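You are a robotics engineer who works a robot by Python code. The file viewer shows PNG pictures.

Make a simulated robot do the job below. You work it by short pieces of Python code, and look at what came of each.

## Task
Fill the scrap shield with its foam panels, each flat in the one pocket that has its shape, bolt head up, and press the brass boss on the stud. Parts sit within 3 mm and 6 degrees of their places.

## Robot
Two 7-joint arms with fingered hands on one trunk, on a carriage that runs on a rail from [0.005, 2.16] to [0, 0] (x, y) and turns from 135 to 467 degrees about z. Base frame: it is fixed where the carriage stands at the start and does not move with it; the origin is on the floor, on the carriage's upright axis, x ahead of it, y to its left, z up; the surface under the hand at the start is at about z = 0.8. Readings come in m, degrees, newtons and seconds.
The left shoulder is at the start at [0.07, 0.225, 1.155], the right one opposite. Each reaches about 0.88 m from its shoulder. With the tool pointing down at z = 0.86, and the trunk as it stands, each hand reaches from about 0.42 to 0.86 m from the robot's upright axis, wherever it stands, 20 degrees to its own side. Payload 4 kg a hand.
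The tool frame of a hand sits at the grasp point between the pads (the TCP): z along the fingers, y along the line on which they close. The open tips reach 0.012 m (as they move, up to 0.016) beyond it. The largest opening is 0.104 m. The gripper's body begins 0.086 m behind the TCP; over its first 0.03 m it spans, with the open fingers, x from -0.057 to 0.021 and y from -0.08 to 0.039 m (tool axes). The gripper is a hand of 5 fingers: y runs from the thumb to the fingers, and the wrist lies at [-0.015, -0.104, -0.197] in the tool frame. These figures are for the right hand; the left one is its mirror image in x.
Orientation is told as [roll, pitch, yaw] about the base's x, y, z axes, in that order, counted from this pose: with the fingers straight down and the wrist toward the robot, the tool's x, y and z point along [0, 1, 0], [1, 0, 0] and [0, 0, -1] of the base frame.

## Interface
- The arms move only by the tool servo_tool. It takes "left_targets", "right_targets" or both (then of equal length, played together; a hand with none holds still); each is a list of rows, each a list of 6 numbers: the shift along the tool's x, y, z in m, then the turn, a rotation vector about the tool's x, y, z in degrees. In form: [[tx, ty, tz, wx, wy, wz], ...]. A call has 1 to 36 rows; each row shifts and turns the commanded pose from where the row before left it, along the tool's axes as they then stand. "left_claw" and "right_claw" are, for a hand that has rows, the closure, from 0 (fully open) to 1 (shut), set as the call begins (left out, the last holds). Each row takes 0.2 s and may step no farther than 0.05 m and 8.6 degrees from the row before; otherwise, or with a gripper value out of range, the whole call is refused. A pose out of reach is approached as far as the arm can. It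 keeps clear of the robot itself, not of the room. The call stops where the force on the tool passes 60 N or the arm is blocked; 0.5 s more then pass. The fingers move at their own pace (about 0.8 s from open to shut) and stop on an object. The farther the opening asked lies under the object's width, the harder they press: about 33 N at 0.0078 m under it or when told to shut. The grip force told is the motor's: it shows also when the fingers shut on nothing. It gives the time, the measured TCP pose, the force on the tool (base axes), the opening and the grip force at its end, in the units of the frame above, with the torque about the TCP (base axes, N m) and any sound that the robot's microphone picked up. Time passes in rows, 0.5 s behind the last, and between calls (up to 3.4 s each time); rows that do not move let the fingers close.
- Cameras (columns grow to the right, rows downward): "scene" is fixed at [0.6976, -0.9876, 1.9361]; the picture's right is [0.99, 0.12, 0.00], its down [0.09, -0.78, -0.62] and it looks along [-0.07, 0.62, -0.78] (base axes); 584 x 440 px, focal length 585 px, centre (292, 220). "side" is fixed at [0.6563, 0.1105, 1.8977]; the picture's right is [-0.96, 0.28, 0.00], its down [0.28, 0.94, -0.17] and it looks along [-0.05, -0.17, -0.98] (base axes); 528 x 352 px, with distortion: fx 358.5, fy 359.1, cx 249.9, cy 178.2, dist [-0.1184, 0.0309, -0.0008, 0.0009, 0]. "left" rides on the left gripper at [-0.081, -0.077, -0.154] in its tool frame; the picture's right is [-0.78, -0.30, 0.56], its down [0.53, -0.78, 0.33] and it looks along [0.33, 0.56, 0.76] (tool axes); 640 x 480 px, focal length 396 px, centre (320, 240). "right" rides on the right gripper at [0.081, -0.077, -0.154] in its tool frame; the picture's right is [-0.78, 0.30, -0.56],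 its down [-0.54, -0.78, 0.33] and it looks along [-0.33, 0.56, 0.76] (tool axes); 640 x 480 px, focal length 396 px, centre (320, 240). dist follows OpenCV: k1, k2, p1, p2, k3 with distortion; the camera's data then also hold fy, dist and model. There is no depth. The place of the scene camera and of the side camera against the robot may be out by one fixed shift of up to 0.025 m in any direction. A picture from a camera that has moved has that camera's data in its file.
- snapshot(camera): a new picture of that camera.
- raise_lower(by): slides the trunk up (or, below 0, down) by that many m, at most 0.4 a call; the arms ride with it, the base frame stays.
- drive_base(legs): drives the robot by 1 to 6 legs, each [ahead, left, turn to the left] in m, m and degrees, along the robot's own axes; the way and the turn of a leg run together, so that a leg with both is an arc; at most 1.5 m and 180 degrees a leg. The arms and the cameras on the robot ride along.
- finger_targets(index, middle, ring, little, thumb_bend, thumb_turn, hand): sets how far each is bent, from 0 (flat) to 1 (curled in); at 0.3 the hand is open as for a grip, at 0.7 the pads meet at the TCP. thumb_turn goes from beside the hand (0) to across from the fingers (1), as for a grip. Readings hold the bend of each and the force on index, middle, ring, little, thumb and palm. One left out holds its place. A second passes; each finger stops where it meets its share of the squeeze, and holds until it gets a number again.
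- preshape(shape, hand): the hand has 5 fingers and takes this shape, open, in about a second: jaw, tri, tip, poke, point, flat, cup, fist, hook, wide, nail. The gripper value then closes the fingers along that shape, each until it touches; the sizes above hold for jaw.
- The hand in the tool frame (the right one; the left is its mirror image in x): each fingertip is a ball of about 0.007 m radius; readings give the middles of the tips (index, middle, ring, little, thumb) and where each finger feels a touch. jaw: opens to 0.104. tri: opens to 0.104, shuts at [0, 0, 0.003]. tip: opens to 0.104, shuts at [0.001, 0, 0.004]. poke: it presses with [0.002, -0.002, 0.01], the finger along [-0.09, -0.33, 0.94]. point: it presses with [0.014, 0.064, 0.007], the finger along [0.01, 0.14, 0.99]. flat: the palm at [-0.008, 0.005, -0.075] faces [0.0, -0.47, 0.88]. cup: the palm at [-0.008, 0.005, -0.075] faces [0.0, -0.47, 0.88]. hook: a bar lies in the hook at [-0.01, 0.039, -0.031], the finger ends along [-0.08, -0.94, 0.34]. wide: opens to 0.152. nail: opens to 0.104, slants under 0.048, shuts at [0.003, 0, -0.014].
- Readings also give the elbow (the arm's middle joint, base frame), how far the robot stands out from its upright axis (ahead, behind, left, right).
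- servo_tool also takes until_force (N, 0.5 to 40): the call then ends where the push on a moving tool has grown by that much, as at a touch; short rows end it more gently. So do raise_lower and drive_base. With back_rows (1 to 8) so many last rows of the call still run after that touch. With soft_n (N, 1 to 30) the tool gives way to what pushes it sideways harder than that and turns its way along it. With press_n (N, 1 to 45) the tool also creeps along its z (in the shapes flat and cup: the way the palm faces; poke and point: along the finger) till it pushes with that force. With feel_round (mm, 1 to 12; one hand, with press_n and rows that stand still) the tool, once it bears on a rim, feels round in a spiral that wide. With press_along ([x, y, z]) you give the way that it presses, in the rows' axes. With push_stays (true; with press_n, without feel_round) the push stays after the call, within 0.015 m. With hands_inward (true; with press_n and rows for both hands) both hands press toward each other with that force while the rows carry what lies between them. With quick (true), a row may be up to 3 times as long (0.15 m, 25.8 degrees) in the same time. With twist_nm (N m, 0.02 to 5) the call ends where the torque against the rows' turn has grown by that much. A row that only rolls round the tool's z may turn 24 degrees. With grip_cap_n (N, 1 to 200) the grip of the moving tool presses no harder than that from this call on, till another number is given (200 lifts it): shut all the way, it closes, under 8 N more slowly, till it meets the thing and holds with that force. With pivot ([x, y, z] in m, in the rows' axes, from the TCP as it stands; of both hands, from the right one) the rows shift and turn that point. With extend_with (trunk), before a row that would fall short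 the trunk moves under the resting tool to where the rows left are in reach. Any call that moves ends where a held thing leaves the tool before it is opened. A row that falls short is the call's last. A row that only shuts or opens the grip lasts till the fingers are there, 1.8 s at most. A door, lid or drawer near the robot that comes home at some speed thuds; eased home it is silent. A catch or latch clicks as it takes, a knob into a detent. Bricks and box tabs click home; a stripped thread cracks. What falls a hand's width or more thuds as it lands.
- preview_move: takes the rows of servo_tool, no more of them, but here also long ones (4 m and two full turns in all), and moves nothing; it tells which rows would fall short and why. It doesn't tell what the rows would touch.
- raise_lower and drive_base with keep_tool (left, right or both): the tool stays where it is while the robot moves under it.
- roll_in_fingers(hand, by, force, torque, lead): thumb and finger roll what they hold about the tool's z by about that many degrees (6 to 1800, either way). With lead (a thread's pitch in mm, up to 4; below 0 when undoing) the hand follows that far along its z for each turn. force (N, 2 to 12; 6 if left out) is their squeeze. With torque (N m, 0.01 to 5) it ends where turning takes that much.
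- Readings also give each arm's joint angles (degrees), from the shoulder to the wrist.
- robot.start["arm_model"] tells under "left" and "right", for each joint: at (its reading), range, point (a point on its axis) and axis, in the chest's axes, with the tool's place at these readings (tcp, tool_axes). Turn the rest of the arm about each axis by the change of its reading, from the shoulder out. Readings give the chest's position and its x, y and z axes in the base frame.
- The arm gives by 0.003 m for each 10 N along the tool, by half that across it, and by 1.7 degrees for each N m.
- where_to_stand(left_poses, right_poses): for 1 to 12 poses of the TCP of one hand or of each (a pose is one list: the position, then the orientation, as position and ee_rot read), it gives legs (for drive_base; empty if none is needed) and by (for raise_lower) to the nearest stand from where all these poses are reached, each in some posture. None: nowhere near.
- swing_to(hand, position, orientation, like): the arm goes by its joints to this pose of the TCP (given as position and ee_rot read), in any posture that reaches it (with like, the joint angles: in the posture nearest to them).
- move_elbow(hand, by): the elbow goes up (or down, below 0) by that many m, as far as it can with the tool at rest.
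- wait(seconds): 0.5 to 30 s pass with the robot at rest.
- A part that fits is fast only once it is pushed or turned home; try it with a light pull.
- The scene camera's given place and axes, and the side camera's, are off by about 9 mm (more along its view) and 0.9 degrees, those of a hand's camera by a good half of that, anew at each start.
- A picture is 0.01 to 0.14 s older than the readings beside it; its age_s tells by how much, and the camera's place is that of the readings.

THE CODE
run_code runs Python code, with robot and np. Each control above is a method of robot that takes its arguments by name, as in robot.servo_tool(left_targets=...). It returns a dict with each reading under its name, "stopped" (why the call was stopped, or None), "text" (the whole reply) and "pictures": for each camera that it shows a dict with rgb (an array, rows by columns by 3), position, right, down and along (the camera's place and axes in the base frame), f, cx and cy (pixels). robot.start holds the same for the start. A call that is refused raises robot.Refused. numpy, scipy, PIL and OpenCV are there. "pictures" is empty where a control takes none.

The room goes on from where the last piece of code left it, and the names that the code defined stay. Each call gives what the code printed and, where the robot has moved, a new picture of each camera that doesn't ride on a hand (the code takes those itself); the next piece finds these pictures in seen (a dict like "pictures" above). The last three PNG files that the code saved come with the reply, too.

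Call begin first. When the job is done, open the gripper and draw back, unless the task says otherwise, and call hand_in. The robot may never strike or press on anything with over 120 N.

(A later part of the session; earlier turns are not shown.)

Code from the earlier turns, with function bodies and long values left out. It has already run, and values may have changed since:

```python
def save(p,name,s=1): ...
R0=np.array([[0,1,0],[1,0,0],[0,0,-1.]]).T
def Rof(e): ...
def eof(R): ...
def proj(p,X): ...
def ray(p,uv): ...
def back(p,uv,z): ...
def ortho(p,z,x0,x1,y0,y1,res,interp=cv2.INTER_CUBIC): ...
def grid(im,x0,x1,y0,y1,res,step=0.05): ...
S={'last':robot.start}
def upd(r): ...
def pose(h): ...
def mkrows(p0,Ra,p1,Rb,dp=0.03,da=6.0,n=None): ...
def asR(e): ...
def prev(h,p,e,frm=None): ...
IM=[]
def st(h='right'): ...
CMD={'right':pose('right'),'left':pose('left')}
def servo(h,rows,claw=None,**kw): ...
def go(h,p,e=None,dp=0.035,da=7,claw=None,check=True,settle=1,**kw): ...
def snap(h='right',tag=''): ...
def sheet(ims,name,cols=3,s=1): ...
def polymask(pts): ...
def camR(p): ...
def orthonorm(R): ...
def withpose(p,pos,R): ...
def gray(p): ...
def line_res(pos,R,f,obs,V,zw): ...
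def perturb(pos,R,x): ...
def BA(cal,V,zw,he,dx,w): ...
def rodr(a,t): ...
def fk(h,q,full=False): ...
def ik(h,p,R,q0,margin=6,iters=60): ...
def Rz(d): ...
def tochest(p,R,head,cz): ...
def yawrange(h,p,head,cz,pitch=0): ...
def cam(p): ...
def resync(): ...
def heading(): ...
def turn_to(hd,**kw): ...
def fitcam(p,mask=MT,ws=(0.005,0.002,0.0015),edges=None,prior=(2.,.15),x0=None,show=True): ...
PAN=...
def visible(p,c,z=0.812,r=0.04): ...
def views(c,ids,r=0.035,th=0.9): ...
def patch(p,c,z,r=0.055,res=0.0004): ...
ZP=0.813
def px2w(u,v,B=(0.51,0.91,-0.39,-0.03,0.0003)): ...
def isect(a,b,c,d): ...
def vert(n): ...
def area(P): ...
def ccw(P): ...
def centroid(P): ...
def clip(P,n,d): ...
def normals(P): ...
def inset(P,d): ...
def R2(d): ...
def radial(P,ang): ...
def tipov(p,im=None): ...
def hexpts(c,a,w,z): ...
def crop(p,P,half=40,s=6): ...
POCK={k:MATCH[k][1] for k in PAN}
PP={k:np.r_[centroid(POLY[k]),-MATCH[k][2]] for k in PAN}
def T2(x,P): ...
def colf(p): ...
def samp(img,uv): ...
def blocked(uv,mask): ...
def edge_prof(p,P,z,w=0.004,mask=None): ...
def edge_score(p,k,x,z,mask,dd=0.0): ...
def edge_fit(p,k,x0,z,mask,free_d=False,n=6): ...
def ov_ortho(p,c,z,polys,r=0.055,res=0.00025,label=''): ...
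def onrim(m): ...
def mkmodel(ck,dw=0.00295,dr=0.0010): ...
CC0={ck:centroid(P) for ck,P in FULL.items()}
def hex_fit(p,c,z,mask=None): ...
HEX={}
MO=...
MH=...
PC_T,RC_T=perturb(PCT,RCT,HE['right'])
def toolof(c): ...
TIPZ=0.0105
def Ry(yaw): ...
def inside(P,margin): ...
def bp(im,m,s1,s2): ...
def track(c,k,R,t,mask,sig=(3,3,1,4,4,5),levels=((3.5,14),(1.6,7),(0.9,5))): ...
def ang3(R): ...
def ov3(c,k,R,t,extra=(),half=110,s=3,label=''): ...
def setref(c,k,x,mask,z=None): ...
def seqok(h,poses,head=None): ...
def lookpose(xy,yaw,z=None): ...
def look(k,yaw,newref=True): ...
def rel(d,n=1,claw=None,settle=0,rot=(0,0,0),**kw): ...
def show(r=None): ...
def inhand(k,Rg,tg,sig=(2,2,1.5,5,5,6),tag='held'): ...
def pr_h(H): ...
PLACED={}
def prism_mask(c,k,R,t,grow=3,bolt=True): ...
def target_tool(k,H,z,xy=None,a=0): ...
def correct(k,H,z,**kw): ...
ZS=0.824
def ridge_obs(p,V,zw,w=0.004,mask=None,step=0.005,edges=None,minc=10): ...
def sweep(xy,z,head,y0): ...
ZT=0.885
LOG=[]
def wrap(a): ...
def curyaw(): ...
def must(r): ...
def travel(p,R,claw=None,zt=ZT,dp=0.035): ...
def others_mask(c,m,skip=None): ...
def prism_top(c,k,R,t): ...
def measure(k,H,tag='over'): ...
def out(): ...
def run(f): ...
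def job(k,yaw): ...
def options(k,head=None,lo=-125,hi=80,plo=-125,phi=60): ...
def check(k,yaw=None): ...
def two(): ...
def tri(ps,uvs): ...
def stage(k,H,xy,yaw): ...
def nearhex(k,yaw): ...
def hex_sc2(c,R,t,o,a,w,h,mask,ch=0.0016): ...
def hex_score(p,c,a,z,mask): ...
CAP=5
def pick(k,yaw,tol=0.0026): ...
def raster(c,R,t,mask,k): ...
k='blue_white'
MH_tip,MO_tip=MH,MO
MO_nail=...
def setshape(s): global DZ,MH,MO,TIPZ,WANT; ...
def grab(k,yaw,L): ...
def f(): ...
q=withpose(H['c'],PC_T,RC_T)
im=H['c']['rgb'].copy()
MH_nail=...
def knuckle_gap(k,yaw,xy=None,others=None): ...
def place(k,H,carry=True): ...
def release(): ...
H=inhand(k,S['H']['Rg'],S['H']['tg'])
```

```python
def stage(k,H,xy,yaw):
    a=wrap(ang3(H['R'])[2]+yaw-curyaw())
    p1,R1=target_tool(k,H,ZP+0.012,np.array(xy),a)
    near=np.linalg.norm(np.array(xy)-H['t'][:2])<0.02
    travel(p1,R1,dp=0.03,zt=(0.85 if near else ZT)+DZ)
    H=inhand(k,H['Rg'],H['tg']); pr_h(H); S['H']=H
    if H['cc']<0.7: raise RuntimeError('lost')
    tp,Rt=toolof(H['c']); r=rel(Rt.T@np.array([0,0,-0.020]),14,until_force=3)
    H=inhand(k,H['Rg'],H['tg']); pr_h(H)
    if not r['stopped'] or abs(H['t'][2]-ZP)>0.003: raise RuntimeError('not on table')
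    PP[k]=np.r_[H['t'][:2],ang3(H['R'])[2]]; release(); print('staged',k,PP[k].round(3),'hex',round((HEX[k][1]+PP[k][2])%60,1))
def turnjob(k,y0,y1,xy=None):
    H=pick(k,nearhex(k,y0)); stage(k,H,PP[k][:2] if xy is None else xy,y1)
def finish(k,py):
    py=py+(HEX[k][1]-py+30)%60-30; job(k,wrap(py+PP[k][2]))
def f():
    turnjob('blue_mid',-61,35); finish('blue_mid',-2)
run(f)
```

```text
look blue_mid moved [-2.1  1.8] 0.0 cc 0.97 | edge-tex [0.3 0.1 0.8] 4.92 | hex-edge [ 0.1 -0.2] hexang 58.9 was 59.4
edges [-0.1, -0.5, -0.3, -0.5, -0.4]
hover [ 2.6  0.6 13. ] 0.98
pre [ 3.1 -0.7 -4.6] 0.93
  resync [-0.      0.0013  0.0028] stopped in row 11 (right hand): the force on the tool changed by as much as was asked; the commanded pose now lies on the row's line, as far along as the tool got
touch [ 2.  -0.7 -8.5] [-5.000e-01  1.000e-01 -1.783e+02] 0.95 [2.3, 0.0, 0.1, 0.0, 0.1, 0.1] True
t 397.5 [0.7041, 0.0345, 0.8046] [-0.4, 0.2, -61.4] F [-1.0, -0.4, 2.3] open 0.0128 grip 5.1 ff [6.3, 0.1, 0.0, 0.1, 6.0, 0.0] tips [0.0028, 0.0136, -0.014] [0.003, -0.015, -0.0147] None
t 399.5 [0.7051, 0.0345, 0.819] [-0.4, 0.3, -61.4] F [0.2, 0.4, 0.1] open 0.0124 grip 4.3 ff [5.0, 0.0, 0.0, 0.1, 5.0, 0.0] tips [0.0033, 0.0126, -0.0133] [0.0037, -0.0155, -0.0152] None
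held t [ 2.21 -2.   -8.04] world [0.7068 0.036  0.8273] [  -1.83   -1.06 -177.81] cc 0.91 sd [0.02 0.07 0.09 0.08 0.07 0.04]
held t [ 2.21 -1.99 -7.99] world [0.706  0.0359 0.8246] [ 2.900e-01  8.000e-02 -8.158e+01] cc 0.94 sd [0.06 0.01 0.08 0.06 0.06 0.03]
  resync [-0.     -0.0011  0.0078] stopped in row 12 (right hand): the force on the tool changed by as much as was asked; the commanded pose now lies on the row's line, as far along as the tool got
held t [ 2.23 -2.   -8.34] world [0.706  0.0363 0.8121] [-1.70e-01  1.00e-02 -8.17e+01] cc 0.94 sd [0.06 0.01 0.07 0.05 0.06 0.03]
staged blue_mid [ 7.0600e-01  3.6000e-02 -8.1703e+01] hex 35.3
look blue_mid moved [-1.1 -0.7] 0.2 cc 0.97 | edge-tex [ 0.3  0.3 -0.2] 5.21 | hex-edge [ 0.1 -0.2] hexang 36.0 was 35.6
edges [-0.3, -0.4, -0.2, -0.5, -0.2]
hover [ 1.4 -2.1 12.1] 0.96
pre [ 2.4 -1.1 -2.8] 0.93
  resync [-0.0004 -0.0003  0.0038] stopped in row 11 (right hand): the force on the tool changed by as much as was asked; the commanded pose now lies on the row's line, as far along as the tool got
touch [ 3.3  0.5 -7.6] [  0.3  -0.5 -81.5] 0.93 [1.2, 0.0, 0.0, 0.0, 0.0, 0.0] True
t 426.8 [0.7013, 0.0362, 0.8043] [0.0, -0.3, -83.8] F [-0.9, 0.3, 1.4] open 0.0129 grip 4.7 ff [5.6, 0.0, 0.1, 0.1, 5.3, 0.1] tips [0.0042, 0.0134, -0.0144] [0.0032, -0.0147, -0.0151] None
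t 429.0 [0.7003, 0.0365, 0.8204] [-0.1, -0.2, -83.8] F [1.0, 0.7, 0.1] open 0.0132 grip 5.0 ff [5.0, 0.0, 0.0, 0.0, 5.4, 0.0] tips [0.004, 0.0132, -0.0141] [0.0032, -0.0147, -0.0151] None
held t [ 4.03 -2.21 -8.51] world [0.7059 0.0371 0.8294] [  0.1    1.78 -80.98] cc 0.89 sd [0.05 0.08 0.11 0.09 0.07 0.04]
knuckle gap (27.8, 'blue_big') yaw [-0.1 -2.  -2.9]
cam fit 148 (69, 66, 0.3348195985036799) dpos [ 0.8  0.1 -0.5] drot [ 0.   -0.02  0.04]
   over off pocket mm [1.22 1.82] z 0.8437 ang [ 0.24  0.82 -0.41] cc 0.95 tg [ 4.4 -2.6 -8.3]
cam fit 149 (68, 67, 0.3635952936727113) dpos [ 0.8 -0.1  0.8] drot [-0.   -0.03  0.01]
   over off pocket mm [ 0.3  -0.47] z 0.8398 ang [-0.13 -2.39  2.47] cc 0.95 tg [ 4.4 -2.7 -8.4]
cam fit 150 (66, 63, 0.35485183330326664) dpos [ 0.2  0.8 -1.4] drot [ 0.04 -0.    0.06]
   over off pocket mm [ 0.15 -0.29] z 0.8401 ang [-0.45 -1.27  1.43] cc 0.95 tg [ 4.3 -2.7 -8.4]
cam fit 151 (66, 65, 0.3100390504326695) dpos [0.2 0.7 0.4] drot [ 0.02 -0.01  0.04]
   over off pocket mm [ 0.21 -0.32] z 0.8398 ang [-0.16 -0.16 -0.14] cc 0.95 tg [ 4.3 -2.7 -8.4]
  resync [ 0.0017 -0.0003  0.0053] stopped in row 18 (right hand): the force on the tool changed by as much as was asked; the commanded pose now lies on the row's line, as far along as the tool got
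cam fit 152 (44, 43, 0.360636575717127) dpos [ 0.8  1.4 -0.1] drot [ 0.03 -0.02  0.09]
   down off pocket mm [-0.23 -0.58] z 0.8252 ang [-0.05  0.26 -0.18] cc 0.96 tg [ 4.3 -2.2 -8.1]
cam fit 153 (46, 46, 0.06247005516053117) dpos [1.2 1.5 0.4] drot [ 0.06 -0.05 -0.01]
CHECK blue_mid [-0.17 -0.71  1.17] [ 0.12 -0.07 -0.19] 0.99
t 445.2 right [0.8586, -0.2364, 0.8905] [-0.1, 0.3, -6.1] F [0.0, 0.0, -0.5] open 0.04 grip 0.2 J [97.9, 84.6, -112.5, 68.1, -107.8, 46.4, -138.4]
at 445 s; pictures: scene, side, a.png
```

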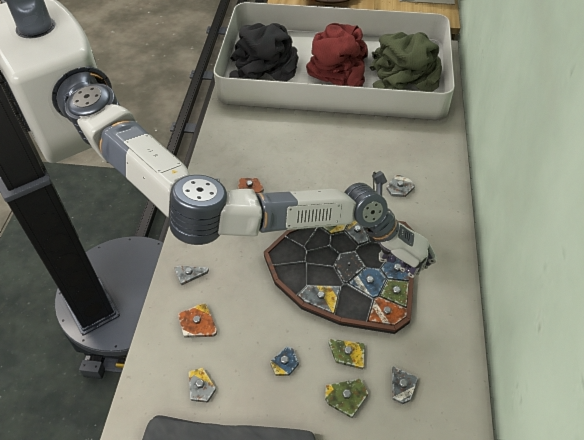

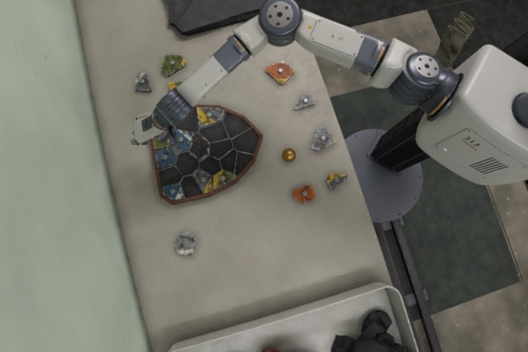

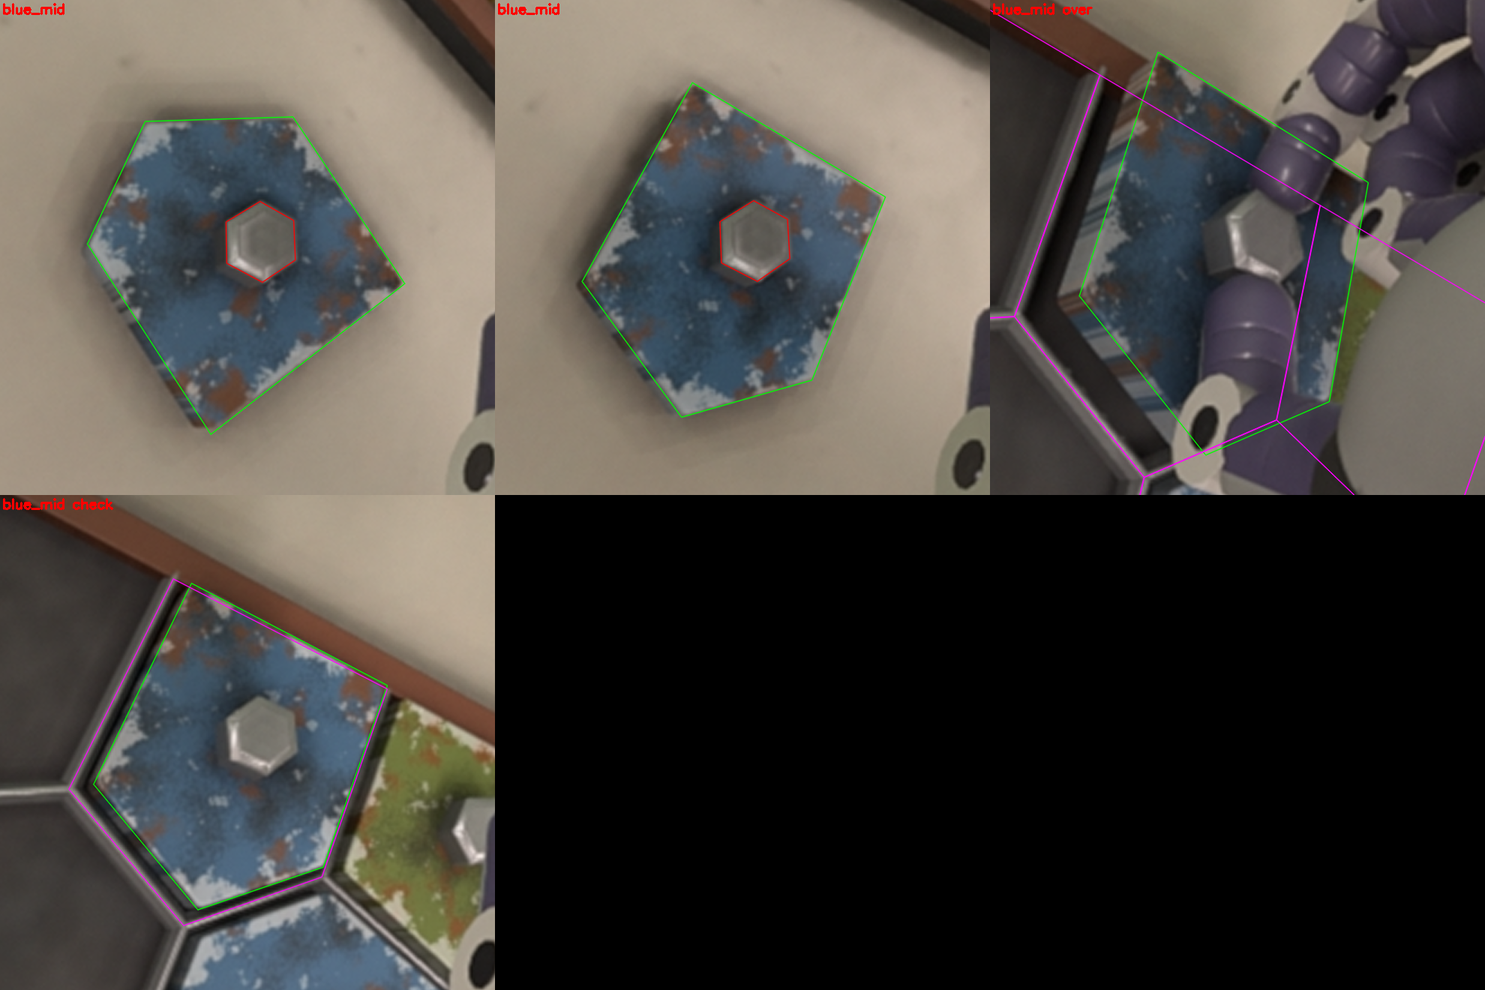

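```python
must(go('right',[0.68,-0.1,0.90],Ry(-20)))
def pickopts(k,head=None,lo=-130,hi=100):
    ha=(HEX[k][1]+PP[k][2])%60; xy=PP[k][:2]; res=[]
    for yaw in np.arange(ha-180,180,60):
        if not lo<=yaw<=hi: continue
        t=seqok('right',[(np.r_[lookpose(xy,yaw)[:2],ZT],Ry(yaw)),(lookpose(xy,yaw),Ry(yaw)),(np.r_[xy,0.803],Ry(yaw)),(np.r_[xy,ZT+DZ],Ry(yaw))],head)
        if t.startswith('every'): res.append(round(float(yaw)))
    return res
for k in PAN:
    if k in PLACED: continue
    hs=(41,20,0) if PP[k][1]<-0.3 else ((41,) if PP[k][0]>0.8 else (41,0,-30))
    print(k,POCK[k],PP[k][:2].round(3),'rot',round(wrap(-PP[k][2])),'place yaw',[(round(y),knuckle_gap(k,y,others=PAN)[0]) for y in HEX[k][1]+np.array([-120,-60,0])],{h:pickopts(k,h) for h in hs})
```

```text
gy_far L1 [ 0.864 -0.474] rot 17 place yaw [(-117, 16.9), (-57, 22.8), (3, -12.6)] {41: [], 20: [], 0: []}
greenyel M6 [ 0.749 -0.416] rot -174 place yaw [(-96, -5.5), (-36, 22.2), (24, 9.8)] {41: [-102, -42, 18], 20: [-102, -42], 0: [-42]}
green_big B2 [ 0.752 -0.511] rot 177 place yaw [(-92, 12.2), (-32, 27.7), (28, 24.3)] {41: [-89, -29], 20: [-89, -29], 0: [-29]}
blueyel M3 [ 0.619 -0.452] rot -99 place yaw [(-91, 7.1), (-31, 8.3), (29, 2.4)] {41: [-112, -52, 8, 68], 20: [-112, -52], 0: [-112, -52]}
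greyyel M5 [ 0.455 -0.523] rot 71 place yaw [(-64, -10.0), (-4, 19.6), (56, 11.1)] {41: [-75, -15, 45], 20: [-75, -15, 45], 0: [-75, -15]}
orange_big R1 [ 0.416 -0.38 ] rot 142 place yaw [(-102, 11.4), (-42, 25.4), (18, 18.3)] {41: [-124, 56], 20: [-124, -64, -4, 56], 0: [-124, -64, -4, 56]}
grey_thin B1 [ 0.369 -0.257] rot 30 place yaw [(-108, 14.3), (-48, 1.7), (12, 3.0)] {41: [42], 0: [-78, 42], -30: [-78, -18]}
grey_big B3 [ 0.354 -0.123] rot -97 place yaw [(-71, 2.6), (-11, 19.1), (49, 30.8)] {41: [], 0: [-94], -30: [-94, -34, 26]}
gy_near M4 [0.358 0.016] rot 44 place yaw [(-86, -1.3), (-26, -13.7), (34, 10.9)] {41: [-130], 0: [-130, -70, -10, 50], -30: []}
orange_sm T2 [0.466 0.03 ] rot 175 place yaw [(-88, -13.0), (-28, 13.4), (32, 2.6)] {41: [-83, 97], 0: [-83, -23, 37], -30: [37, 97]}
grey_hex M1 [0.857 0.074] rot 59 place yaw [(-79, 14.9), (-19, 10.4), (41, 15.9)] {41: [-18]}
at 447 s; pictures: scene, side
```

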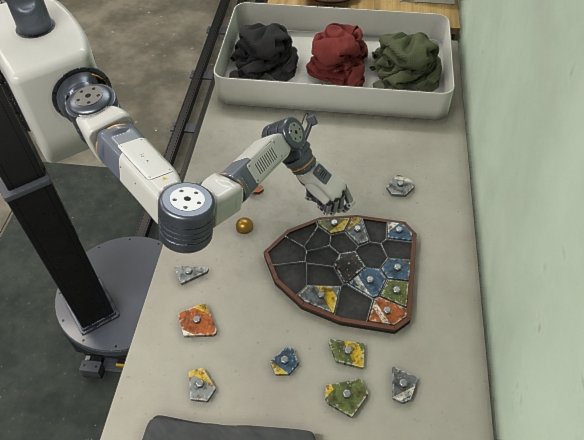

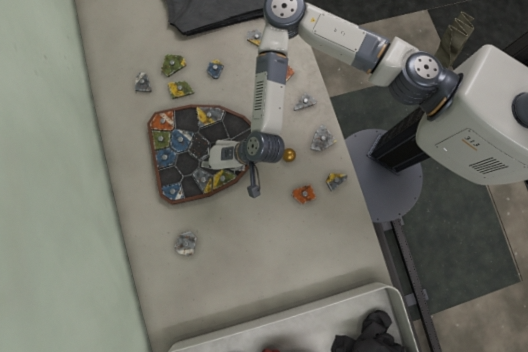

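```python
def f():
    turnjob('orange_sm',-83,30,(0.66,0.05)); finish('orange_sm',-28)
run(f)
```

```text
look orange_sm moved [-1.6  0.5] 0.1 cc 0.98 | edge-tex [ 0.2  0.2 -0.1] 5.24 | hex-edge [ 0.2 -0.1] hexang 39.8 was 36.8
edges [-0.0, -0.4, -0.1, -0.4, -0.1]
hover [ 3.8 -1.1 13.1] 0.98
pre [ 2.6 -1.3 -2.8] 0.95
  resync [-0.0004 -0.0007  0.0055] stopped in row 11 (right hand): the force on the tool changed by as much as was asked; the commanded pose now lies on the row's line, as far along as the tool got
touch [ 2.6 -1.2 -8.4] [-4.000e-01  1.000e-01 -1.751e+02] 0.96 [1.7, 0.1, 0.0, 0.0, 0.1, 0.0] True
t 461.1 [0.4632, 0.0299, 0.8051] [-0.2, 0.2, -80.1] F [1.0, 0.0, 0.3] open 0.0142 grip 2.5 ff [3.9, 0.0, 0.0, 0.1, 2.9, 0.0] tips [0.003, 0.0133, -0.0144] [0.0025, -0.0156, -0.0151] None
!!! grip doubtful
t 461.1 [0.4632, 0.0299, 0.8051] [-0.2, 0.2, -80.1] F [1.0, 0.0, 0.3] open 0.0142 grip 2.5 ff [3.9, 0.0, 0.0, 0.1, 2.9, 0.0] tips [0.003, 0.0133, -0.0144] [0.0025, -0.0156, -0.0151] None
t 461.1 right [0.4632, 0.0299, 0.8051] [-0.2, 0.2, -80.1] F [1.0, 0.0, 0.3] open 0.0142 grip 2.5 J [91.4, 45.3, -120.5, 117.9, -93.8, 99.1, 14.9]
at 461 s; pictures: scene, side, a.png
```

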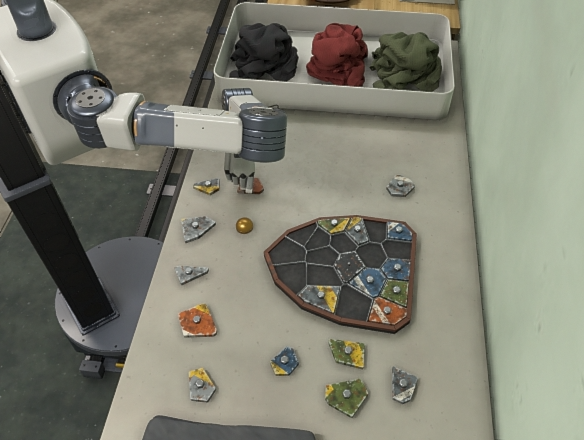

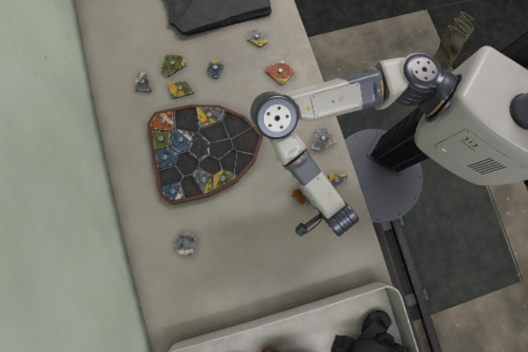

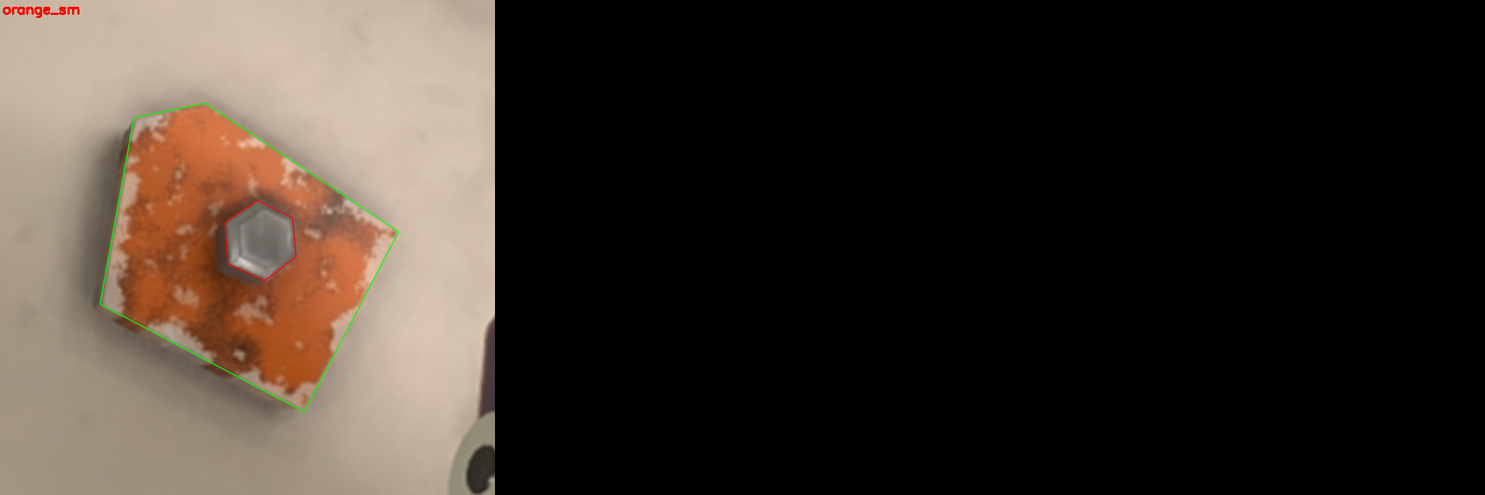

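```python
k='orange_sm'
r=rel([0,0,0],5); show()
def lift(k,Rg,tg):
    must(rel([0,0,-0.004],3)); must(rel([0,0,-0.012],3,settle=2)); show()
    H=inhand(k,Rg,tg); pr_h(H); S['H']=H
    if H['cc']<0.7 or abs(ang3(H['R'])[:2]).max()>5 or H['t'][2]<ZP+0.011 or H['tg'][2]>tg[2]+0.0018:
        LOG.append(ov3(H['c'],k,H['R'],H['t'])); raise RuntimeError('hold doubtful')
    return H
def f():
    H=lift(k,CMD['right'][1].T@Rz(PP[k][2]),np.array([0.0026,-0.0015,-0.0084])); LOG.append(ov3(H['c'],k,H['R'],H['t']))
run(f)
```

```text
t 462.2 [0.4632, 0.0299, 0.8051] [-0.2, 0.2, -80.1] F [0.5, -0.1, 1.1] open 0.0142 grip 3.1 ff [3.8, 0.0, 0.0, 0.0, 2.8, 0.0] tips [0.003, 0.0133, -0.0144] [0.0025, -0.0156, -0.0151] None
t 464.2 [0.4631, 0.032, 0.8191] [-0.2, 0.2, -80.1] F [0.4, 0.9, -0.2] open 0.014 grip 2.8 ff [2.9, 0.0, 0.0, 0.1, 2.9, 0.0] tips [0.003, 0.0133, -0.0144] [0.0024, -0.0164, -0.0146] None
held t [ 3.   -2.58 -8.65] world [0.4651 0.0326 0.8294] [-9.6000e-01 -1.3000e-01 -1.7558e+02] cc 0.93 sd [0.03 0.06 0.1  0.08 0.08 0.05]
t 464.2 right [0.4631, 0.032, 0.8191] [-0.2, 0.2, -80.1] F [0.4, 0.9, -0.2] open 0.014 grip 2.8 J [93.0, 46.0, -119.6, 119.1, -92.3, 100.6, 14.8]
at 464 s; pictures: scene, side, a.png
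```

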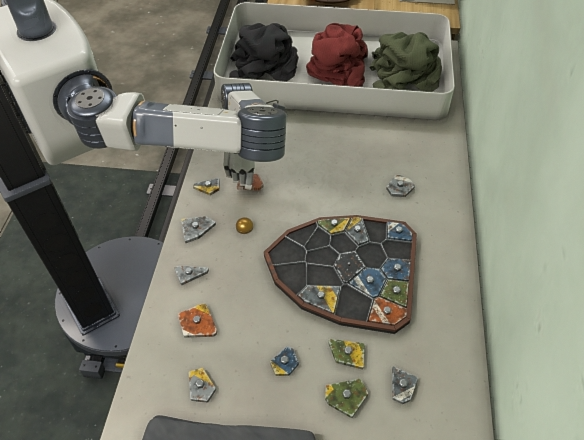

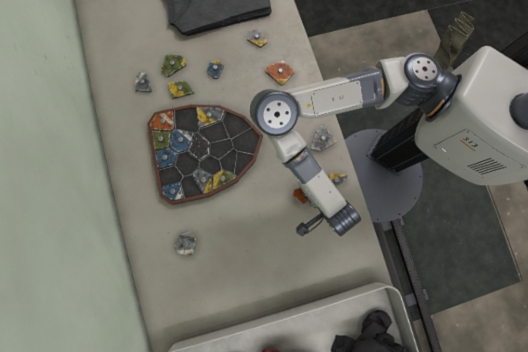

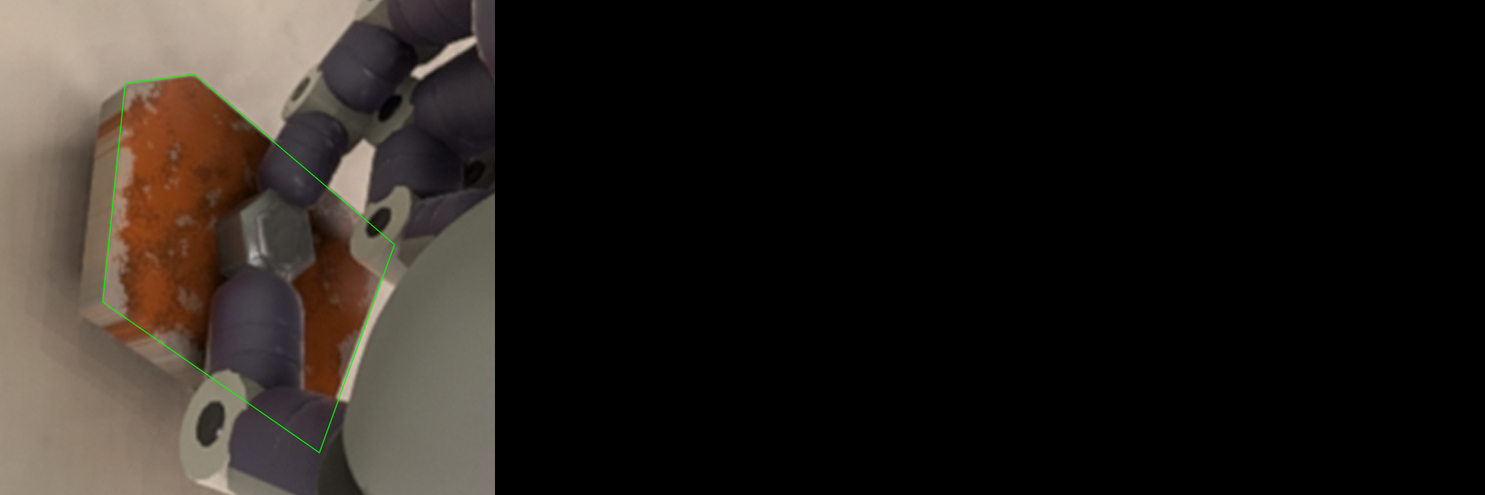

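```python
def grab(k,yaw,L):
    bo=np.r_[R2(-L['x'][2])@(L['hc']-L['x'][:2]),0]; HEX[k]=(bo[:2],(L['ha']-L['x'][2])%60)
    yaw=yaw+(L['ha']-yaw+30)%60-30; Rt=Ry(yaw); want=WANT
    must(go('right',np.r_[L['hc'],ZP+TIPZ+0.020]-Rt@want,Rt,dp=0.02,settle=1))
    must(rel([0,0,0],3,claw=0.76))
    c=cam(snap('right','hover')); R,t,cc,sd=track(c,k,Rz(PP[k][2]),np.r_[PP[k][:2],ZP],MO|MH,sig=(3,3,1,1,1,5)); tp,Rt=toolof(c); tg=Rt.T@(t+R@bo-tp)
    d=tg-want-[0,0,TIPZ]; print('hover',(tg*1e3).round(1),round(cc,2))
    if cc<0.75 or np.hypot(*d[:2])>0.0045 or abs(d[2]-0.02)>0.0045: raise RuntimeError('hover doubtful')
    must(rel([d[0],d[1],0.007],2)); must(rel([0,0,d[2]-0.007-0.0045],3,settle=1))
    for it in range(3):
        c=cam(snap('right','pregrip')); tp,Rt2=toolof(c); R2_,t2,cc,sd=track(c,k,R,t,MO|MH,sig=(3,3,2,1,1,5)); tg=Rt2.T@(t2+R2_@bo-tp); print('pre',(tg*1e3).round(1),round(cc,2))
        if cc<0.7: raise RuntimeError('pregrip doubtful')
        d=tg-want
        if it==2 or (abs(d[0])<0.0008 and abs(d[1])<0.0015): break
        must(rel([0.8*d[0],0.6*d[1],0],1,settle=2))
    dz=tg[2]-TIPZ+0.005; r=rel([0,0,dz],int(dz/0.0007),until_force=2.5)
    c=cam(snap('right','touch')); tp,Rt2=toolof(c); R2_,t2,cc,sd=track(c,k,R,t,MO|MH,sig=(3,3,2,2,2,5)); tg=Rt2.T@(t2+R2_@bo-tp); print('touch',(tg*1e3).round(1),ang3(R2_).round(1),round(cc,2),bool(r['stopped']))
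    if abs(tg[2]-TIPZ+0.0005)>0.0028: raise RuntimeError('touch doubtful')
    must(rel([0,0,0],1,claw=1.0,grip_cap_n=CAP)); r=must(rel([0,0,0],3))
    if not(0.008<r['right_opening']<0.019 and r['right_grip_force']>1.8): raise RuntimeError('grip doubtful')
    return lift(k,Rt2.T@R2_,np.array([tg[0],-0.0015,tg[2]])-Rt2.T@R2_@bo)
def f():
    stage(k,S['H'],(0.66,0.05),30); finish(k,-28)
run(f)
```

```text
held t [ 3.17 -2.63 -8.62] world [0.6599 0.0513 0.8245] [  0.44  -0.18 -65.11] cc 0.95 sd [0.06 0.01 0.08 0.06 0.07 0.03]
  resync [-0.0004  0.0018  0.0074] stopped in row 11 (right hand): the force on the tool changed by as much as was asked; the commanded pose now lies on the row's line, as far along as the tool got
held t [ 3.21 -2.75 -9.11] world [0.6588 0.0525 0.8126] [ -0.35   0.08 -64.94] cc 0.96 sd [0.06 0.01 0.08 0.06 0.06 0.03]
staged orange_sm [ 6.5900e-01  5.3000e-02 -6.4936e+01] hex 29.8
look orange_sm moved [ 1.2 -1.1] -0.1 cc 0.96 | edge-tex [0.3 0.2 0. ] 5.51 | hex-edge [ 0.2 -0.2] hexang 29.7 was 29.8
edges [-0.7, -0.1, -0.1, -0.1, -0.1]
hover [ 1.2 -1.8 11. ] 0.96
pre [ 2.3 -1.6 -1.2] 0.95
  resync [-0.0008 -0.0015  0.0044] stopped in row 14 (right hand): the force on the tool changed by as much as was asked; the commanded pose now lies on the row's line, as far along as the tool got
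touch [ 3.  -2.1 -8.4] [ -0.1  -0.2 -64.8] 0.93 True
t 496.2 [0.6593, 0.0516, 0.82] [0.1, 0.1, -90.1] F [-0.4, 0.6, -0.8] open 0.0133 grip 5.0 ff [4.9, 0.1, 0.0, 0.0, 4.8, 0.1] tips [0.0038, 0.0127, -0.0139] [0.0029, -0.0152, -0.0156] None
held t [ 3.43 -2.16 -8.59] world [0.6616 0.0522 0.829 ] [  0.87   1.79 -65.38] cc 0.91 sd [0.06 0.07 0.12 0.11 0.09 0.06]
knuckle gap (28.2, 'blue_white') yaw [  0.1  -2.  -24.7]
cam fit 166 (24, 24, 0.3734672836512598) dpos [-0.6  1.4 -0.8] drot [0.05 0.03 0.04]
   over off pocket mm [2.09 1.28] z 0.8455 ang [-0.62 -0.16  0.54] cc 0.96 tg [ 3.3 -2.6 -9.3]
cam fit 167 (19, 19, 0.08835354388471833) dpos [ 0.1  0.3 -0.3] drot [ 0.01 -0.    0.01]
   over off pocket mm [0.02 0.37] z 0.84 ang [ 0.07 -0.14  0.14] cc 0.96 tg [ 3.3 -2.6 -9.3]
  resync [0.0012 0.0014 0.0111] stopped in row 13 (right hand): the force on the tool changed by as much as was asked; the commanded pose now lies on the row's line, as far along as the tool got
cam fit 168 (16, 16, 0.28540660950741104) dpos [-0.4 -0.3  0.1] drot [-0.01  0.01  0.01]
   down off pocket mm [-0.63 -0.55] z 0.8297 ang [-0.37 -0.38 -0.52] cc 0.96 tg [ 3.5 -2.5 -9.4]
!!! not down
t 505.1 [0.8505, -0.1443, 0.8205] [0.6, -1.6, -25.4] F [0.6, 1.5, 0.7] open 0.0144 grip 5.2 ff [5.5, 0.0, 0.1, 0.0, 6.4, 0.0] tips [0.0028, 0.0126, -0.0141] [0.002, -0.016, -0.015] stopped in row 13 (right hand): the force on the tool changed by as much as was asked; the commanded pose now lies on the row's line, as far along as the tool got
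t 505.1 right [0.8505, -0.1443, 0.8205] [0.6, -1.6, -25.4] F [0.6, 1.5, 0.7] open 0.0144 grip 5.2 J [94.6, 70.3, -122.7, 70.6, -122.0, 53.1, -92.6]
at 505 s; pictures: scene, side, a.png
```

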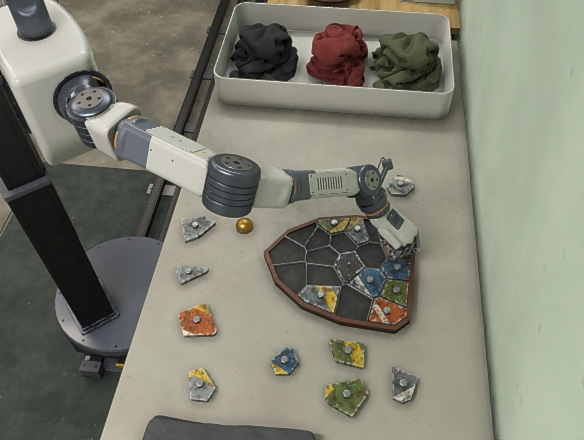

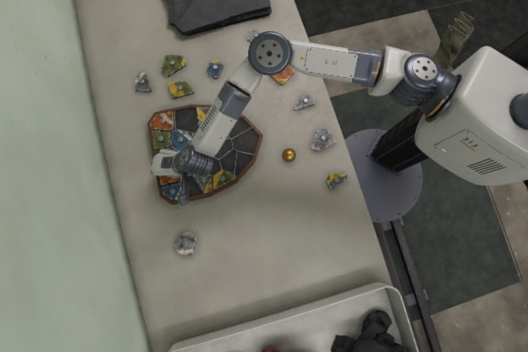

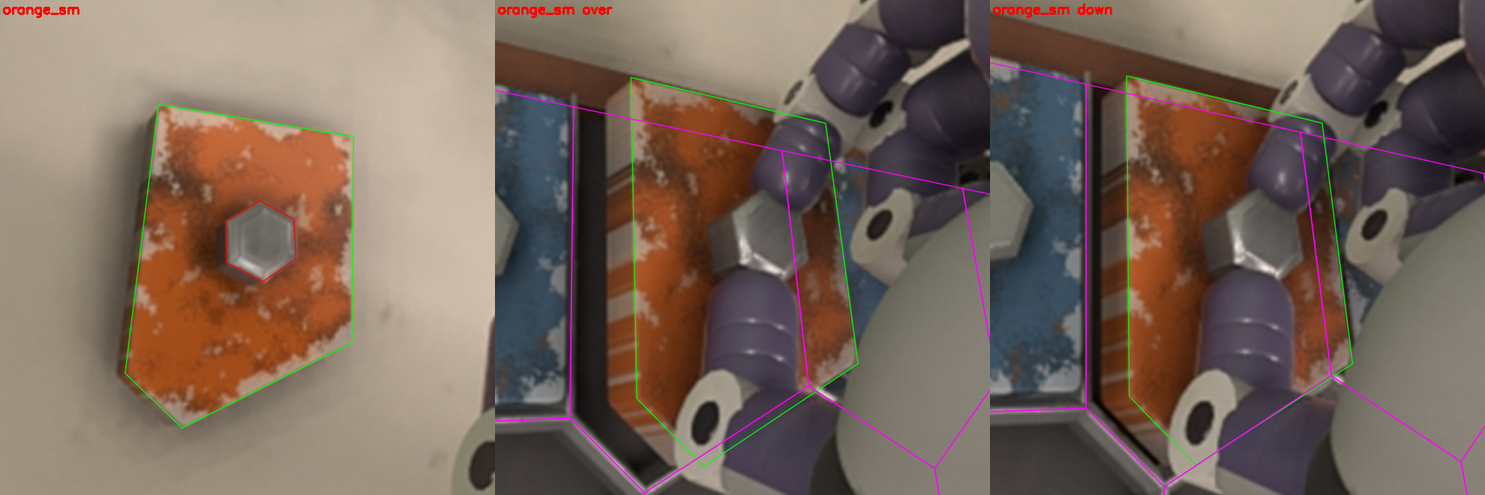

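```python
def finish_down(k,H,tries=3):
    for i in range(tries):
        rel([0,0,-0.001],1); must(correct(k,H,H['t'][2])); H=measure(k,H,'retry'); 
        dz=H['t'][2]-ZS; d=H['Rt'].T@np.r_[-0.5e-3*H['e'],-(dz+0.006)]
        r=rel(d,int((dz+0.006)/0.001),until_force=4); show()
        H=measure(k,H,'down'); S['H']=H
        if r['stopped'] and H['t'][2]<ZS+0.0025 and abs(ang3(H['R'])[:2]).max()<2.5:
            release(); check(k); return
    LOG.append(H['im']); raise RuntimeError('still not down')
run(lambda:finish_down(k,S['H'],2))
```

```text
cam fit 169 (18, 18, 0.19432364590185158) dpos [ 0.3  1.1 -0.6] drot [ 0.04 -0.01  0.01]
   retry off pocket mm [-0.09  0.12] z 0.8308 ang [0.96 0.03 0.59] cc 0.96 tg [ 3.5 -2.6 -9.5]
  resync [ 0.0013 -0.0004  0.0068] stopped in row 9 (right hand): the force on the tool changed by as much as was asked; the commanded pose now lies on the row's line, as far along as the tool got
t 508.9 [0.8525, -0.1442, 0.8155] [0.7, -0.8, -24.9] F [0.4, -0.1, 2.0] open 0.0146 grip 4.9 ff [6.5, 0.0, 0.0, 0.0, 7.0, 0.0] tips [0.0028, 0.0126, -0.0141] [0.0021, -0.0158, -0.0159] stopped in row 9 (right hand): the force on the tool changed by as much as was asked; the commanded pose now lies on the row's line, as far along as the tool got
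cam fit 170 (15, 15, 0.4273652859750017) dpos [-0.6  1.  -0.6] drot [0.03 0.01 0.01]
   down off pocket mm [0.26 0.13] z 0.8249 ang [0.17 0.13 0.65] cc 0.97 tg [ 3.3 -2.6 -9.7]
cam fit 171 (49, 49, 0.269617434873075) dpos [ 0.9  0.5 -0.5] drot [ 0.03 -0.03  0.02]
CHECK orange_sm [ 0.26 -0.02  1.09] [0.24 0.3  0.64] 0.98
t 512.9 right [0.8447, -0.1789, 0.8907] [0.2, -0.2, -24.9] F [0.1, -0.6, -0.6] open 0.0403 grip 0.0 J [103.2, 78.5, -118.0, 75.6, -120.7, 61.6, -104.6]
at 513 s; pictures: scene, side, a.png
```

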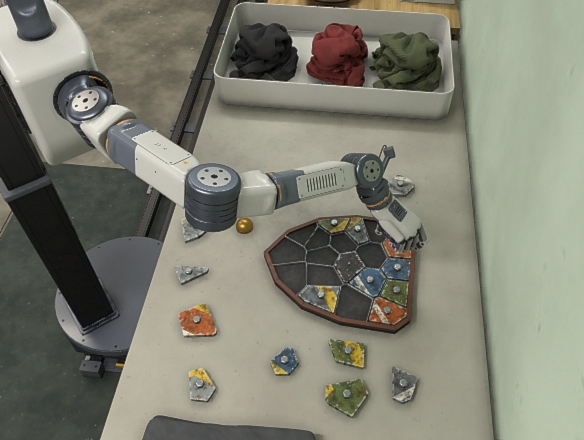

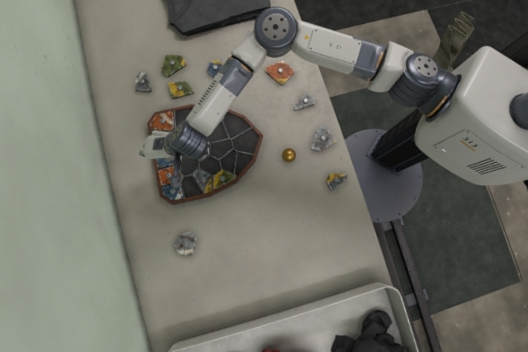

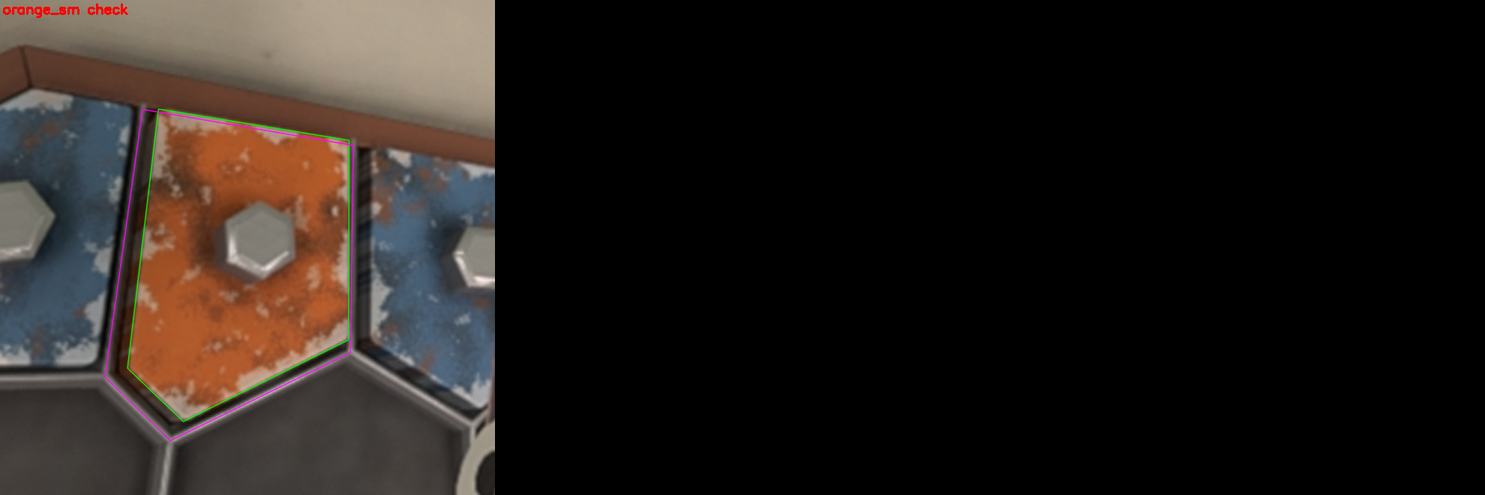

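```python
def place(k,H,carry=True):
    p1,R1=target_tool(k,H,0.846); g=knuckle_gap(k,eof(R1)[2]); print('knuckle gap',g,'yaw',eof(R1).round(1))
    if DZ and g[0]<1.5: raise RuntimeError('knuckle')
    if carry: travel(p1,R1,dp=0.03,zt=ZT+DZ)
    H=measure(k,H)
    for i in range(3):
        if H['cc']<0.7 or np.hypot(*H['e'])>5: LOG.append(H['im']); S['H']=H; raise RuntimeError('over doubtful')
        must(correct(k,H,0.8395)); H=measure(k,H)
        if np.hypot(*H['e'])<0.8 and abs(ang3(H['R'])[2])<0.6: break
    LOG.append(H['im']); S['H']=H
    dz=H['t'][2]-ZS; d=H['Rt'].T@np.r_[-0.5e-3*H['e'],-(dz+0.006)]
    r=rel(d,int((dz+0.006)/0.001),until_force=3)
    H=measure(k,H,'down'); S['H']=H
    if not r['stopped'] or H['t'][2]>ZS+0.0025 or abs(ang3(H['R'])[:2]).max()>2.5:
        if H['cc']>0.8 and np.hypot(*H['e'])<3 and abs(ang3(H['R'])[:2]).max()<5: return finish_down(k,H,2)
        LOG.append(H['im']); raise RuntimeError('not down')
    release(); check(k)
def f():
    turnjob('grey_hex',-18,20,(0.72,0.05)); finish('grey_hex',-19)
run(f)
```

```text
look grey_hex moved [0.1 0.6] 0.1 cc 0.96 | edge-tex [ 0.1  0.2 -0. ] 5.67 | hex-edge [ 0.1 -0.2] hexang 42.3 was 41.8
edges [-0.1, -0.2, -0.4, -0.3, -0.0, 1.3, -0.2]
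hover [ 3.4  0.3 12.1] 0.99
pre [ 1.8 -2.  -2.1] 0.98
pre [ 2.1 -1.  -2.9] 0.98
  resync [-0.0001 -0.0006  0.0044] stopped in row 12 (right hand): the force on the tool changed by as much as was asked; the commanded pose now lies on the row's line, as far along as the tool got
touch [ 2.4 -0.9 -8.7] [ -0.2  -0.1 -59. ] 0.98 True
t 528.3 [0.8576, 0.0716, 0.8182] [0.3, -0.2, -17.9] F [-0.8, 0.2, -0.1] open 0.0127 grip 5.4 ff [5.7, 0.0, 0.0, 0.0, 5.6, 0.1] tips [0.0031, 0.0127, -0.0131] [0.0018, -0.0161, -0.0154] None
held t [ 3.   -2.48 -8.76] world [0.8564 0.0748 0.8276] [ -1.02   1.44 -58.48] cc 0.97 sd [0.03 0.04 0.07 0.05 0.05 0.02]
held t [ 2.64 -2.56 -8.38] world [0.7183 0.0487 0.8223] [  0.73  -2.33 -18.96] cc 0.96 sd [0.05 0.02 0.07 0.05 0.05 0.02]
  resync [-0.0004 -0.0003  0.0086] stopped in row 10 (right hand): the force on the tool changed by as much as was asked; the commanded pose now lies on the row's line, as far along as the tool got
held t [ 2.83 -2.23 -9.06] world [0.7201 0.051  0.8142] [ -0.11   0.02 -18.51] cc 0.97 sd [0.05 0.02 0.07 0.05 0.05 0.02]
staged grey_hex [  0.72    0.051 -18.506] hex 22.7
look grey_hex moved [-1.4 -0.9] -0.6 cc 0.99 | edge-tex [ 0.1  0.2 -0. ] 5.78 | hex-edge [ 0.1 -0. ] hexang 20.7 was 22.0
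edges [-0.0, -0.0, -0.3, -0.2, 0.1, -0.1, -0.2]
hover [ 2.6 -1.2 11.3] 0.99
pre [ 3.2 -0.1 -2.6] 0.97
  resync [-0.0007  0.0005  0.0039] stopped in row 12 (right hand): the force on the tool changed by as much as was asked; the commanded pose now lies on the row's line, as far along as the tool got
touch [ 3.  -0.1 -8.4] [  0.1   0.1 -19.1] 0.97 True
t 555.0 [0.7171, 0.0494, 0.8185] [-0.1, -0.1, -39.5] F [0.4, 0.5, 0.2] open 0.0126 grip 4.9 ff [5.2, 0.0, 0.0, 0.0, 5.3, 0.1] tips [0.0034, 0.0127, -0.0139] [0.0031, -0.0151, -0.0153] None
held t [ 4.12 -2.05 -7.98] world [0.7173 0.0524 0.8285] [  0.05   0.39 -18.9 ] cc 0.96 sd [0.01 0.04 0.05 0.05 0.06 0.03]
knuckle gap (17.0, 'blue_mid') yaw [ -0.   -0.4 -20.6]
cam fit 185 (63, 62, 0.2646032585020973) dpos [ 0.2  0.6 -0.8] drot [ 0.02 -0.01 -0.02]
   over off pocket mm [ 2.29 -0.09] z 0.8431 ang [-0.24 -0.09  1.96] cc 0.96 tg [ 3.9 -2.1 -8. ]
cam fit 186 (63, 60, 0.2938960804625903) dpos [ 0.3 -0.2 -0.7] drot [-0.01  0.01  0.04]
   over off pocket mm [-0.18  0.07] z 0.8399 ang [-0.18 -0.18 -0.09] cc 0.97 tg [ 3.9 -2.1 -8. ]
  resync [0.0029 0.0011 0.0046] stopped in row 20 (right hand): the force on the tool changed by as much as was asked; the commanded pose now lies on the row's line, as far along as the tool got
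cam fit 187 (58, 58, 0.052129292523144646) dpos [ 0.1  0.7 -0.3] drot [ 0.02  0.   -0.  ]
   down off pocket mm [-0.29  0.52] z 0.8241 ang [ 0.02 -0.    0.08] cc 0.97 tg [ 4.  -2.  -8.2]
cam fit 188 (69, 68, 0.25013727820822296) dpos [ 0.5  1.1 -0.3] drot [ 0.04 -0.01  0.03]
CHECK grey_hex [-0.22  0.43 -0.27] [0.09 0.02 0.02] 0.99
t 568.6 right [0.7864, -0.2019, 0.8858] [0.1, 0.1, -22.4] F [-0.7, -0.3, -0.1] open 0.0381 grip 0.1 J [96.8, 90.2, -108.5, 91.0, -126.7, 65.2, -104.1]
at 569 s; pictures: scene, side, a.png
```

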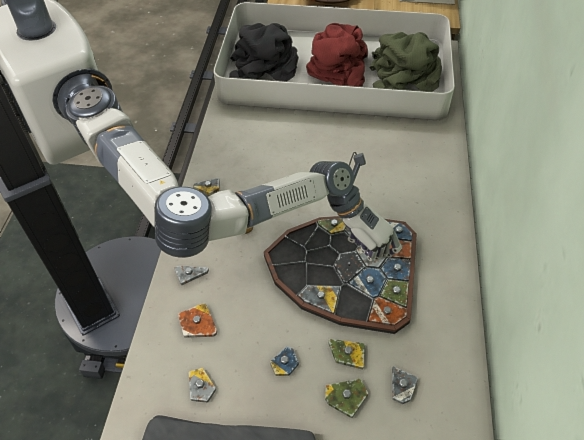

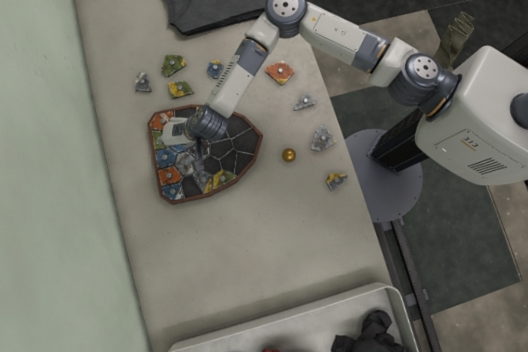

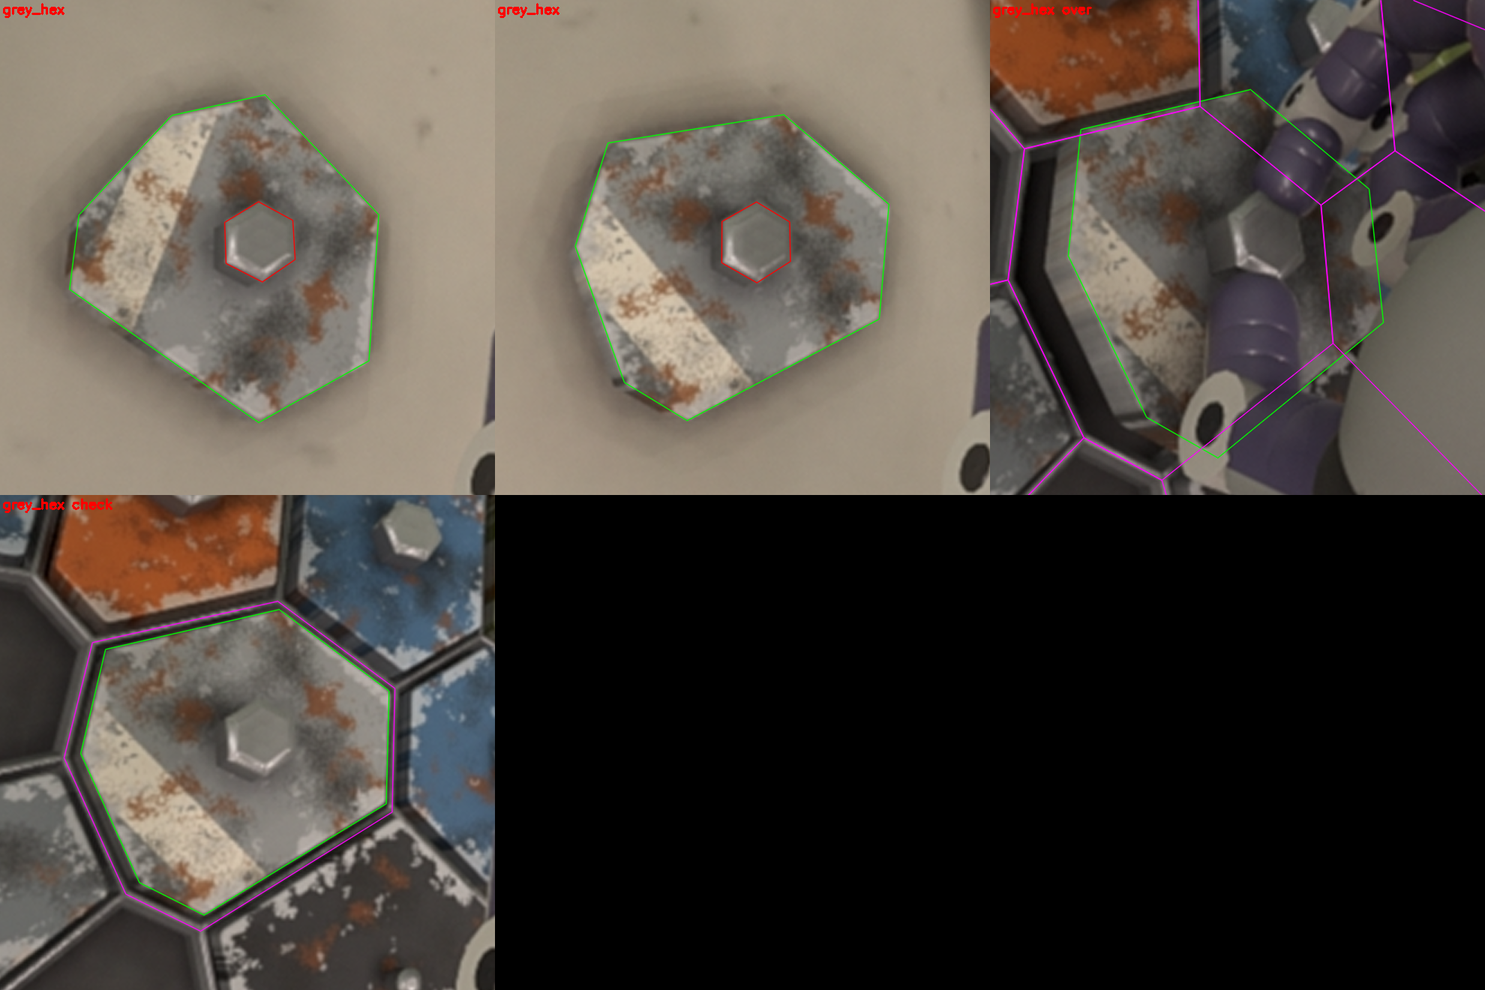

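```python
B=(0.30,0.85,-0.75,-0.45,0.001); ims=[]
for z in (0.80,0.83):
    for p in (cam(IM[19]),cam(IM[20]),cam(IM[18]),cam(IM[7]),seen['scene']):
        ims.append(grid(ortho(p,z,*B),*B))
sheet(ims,'a.png',5)
```

```text
at 569 s; pictures: a.png
```

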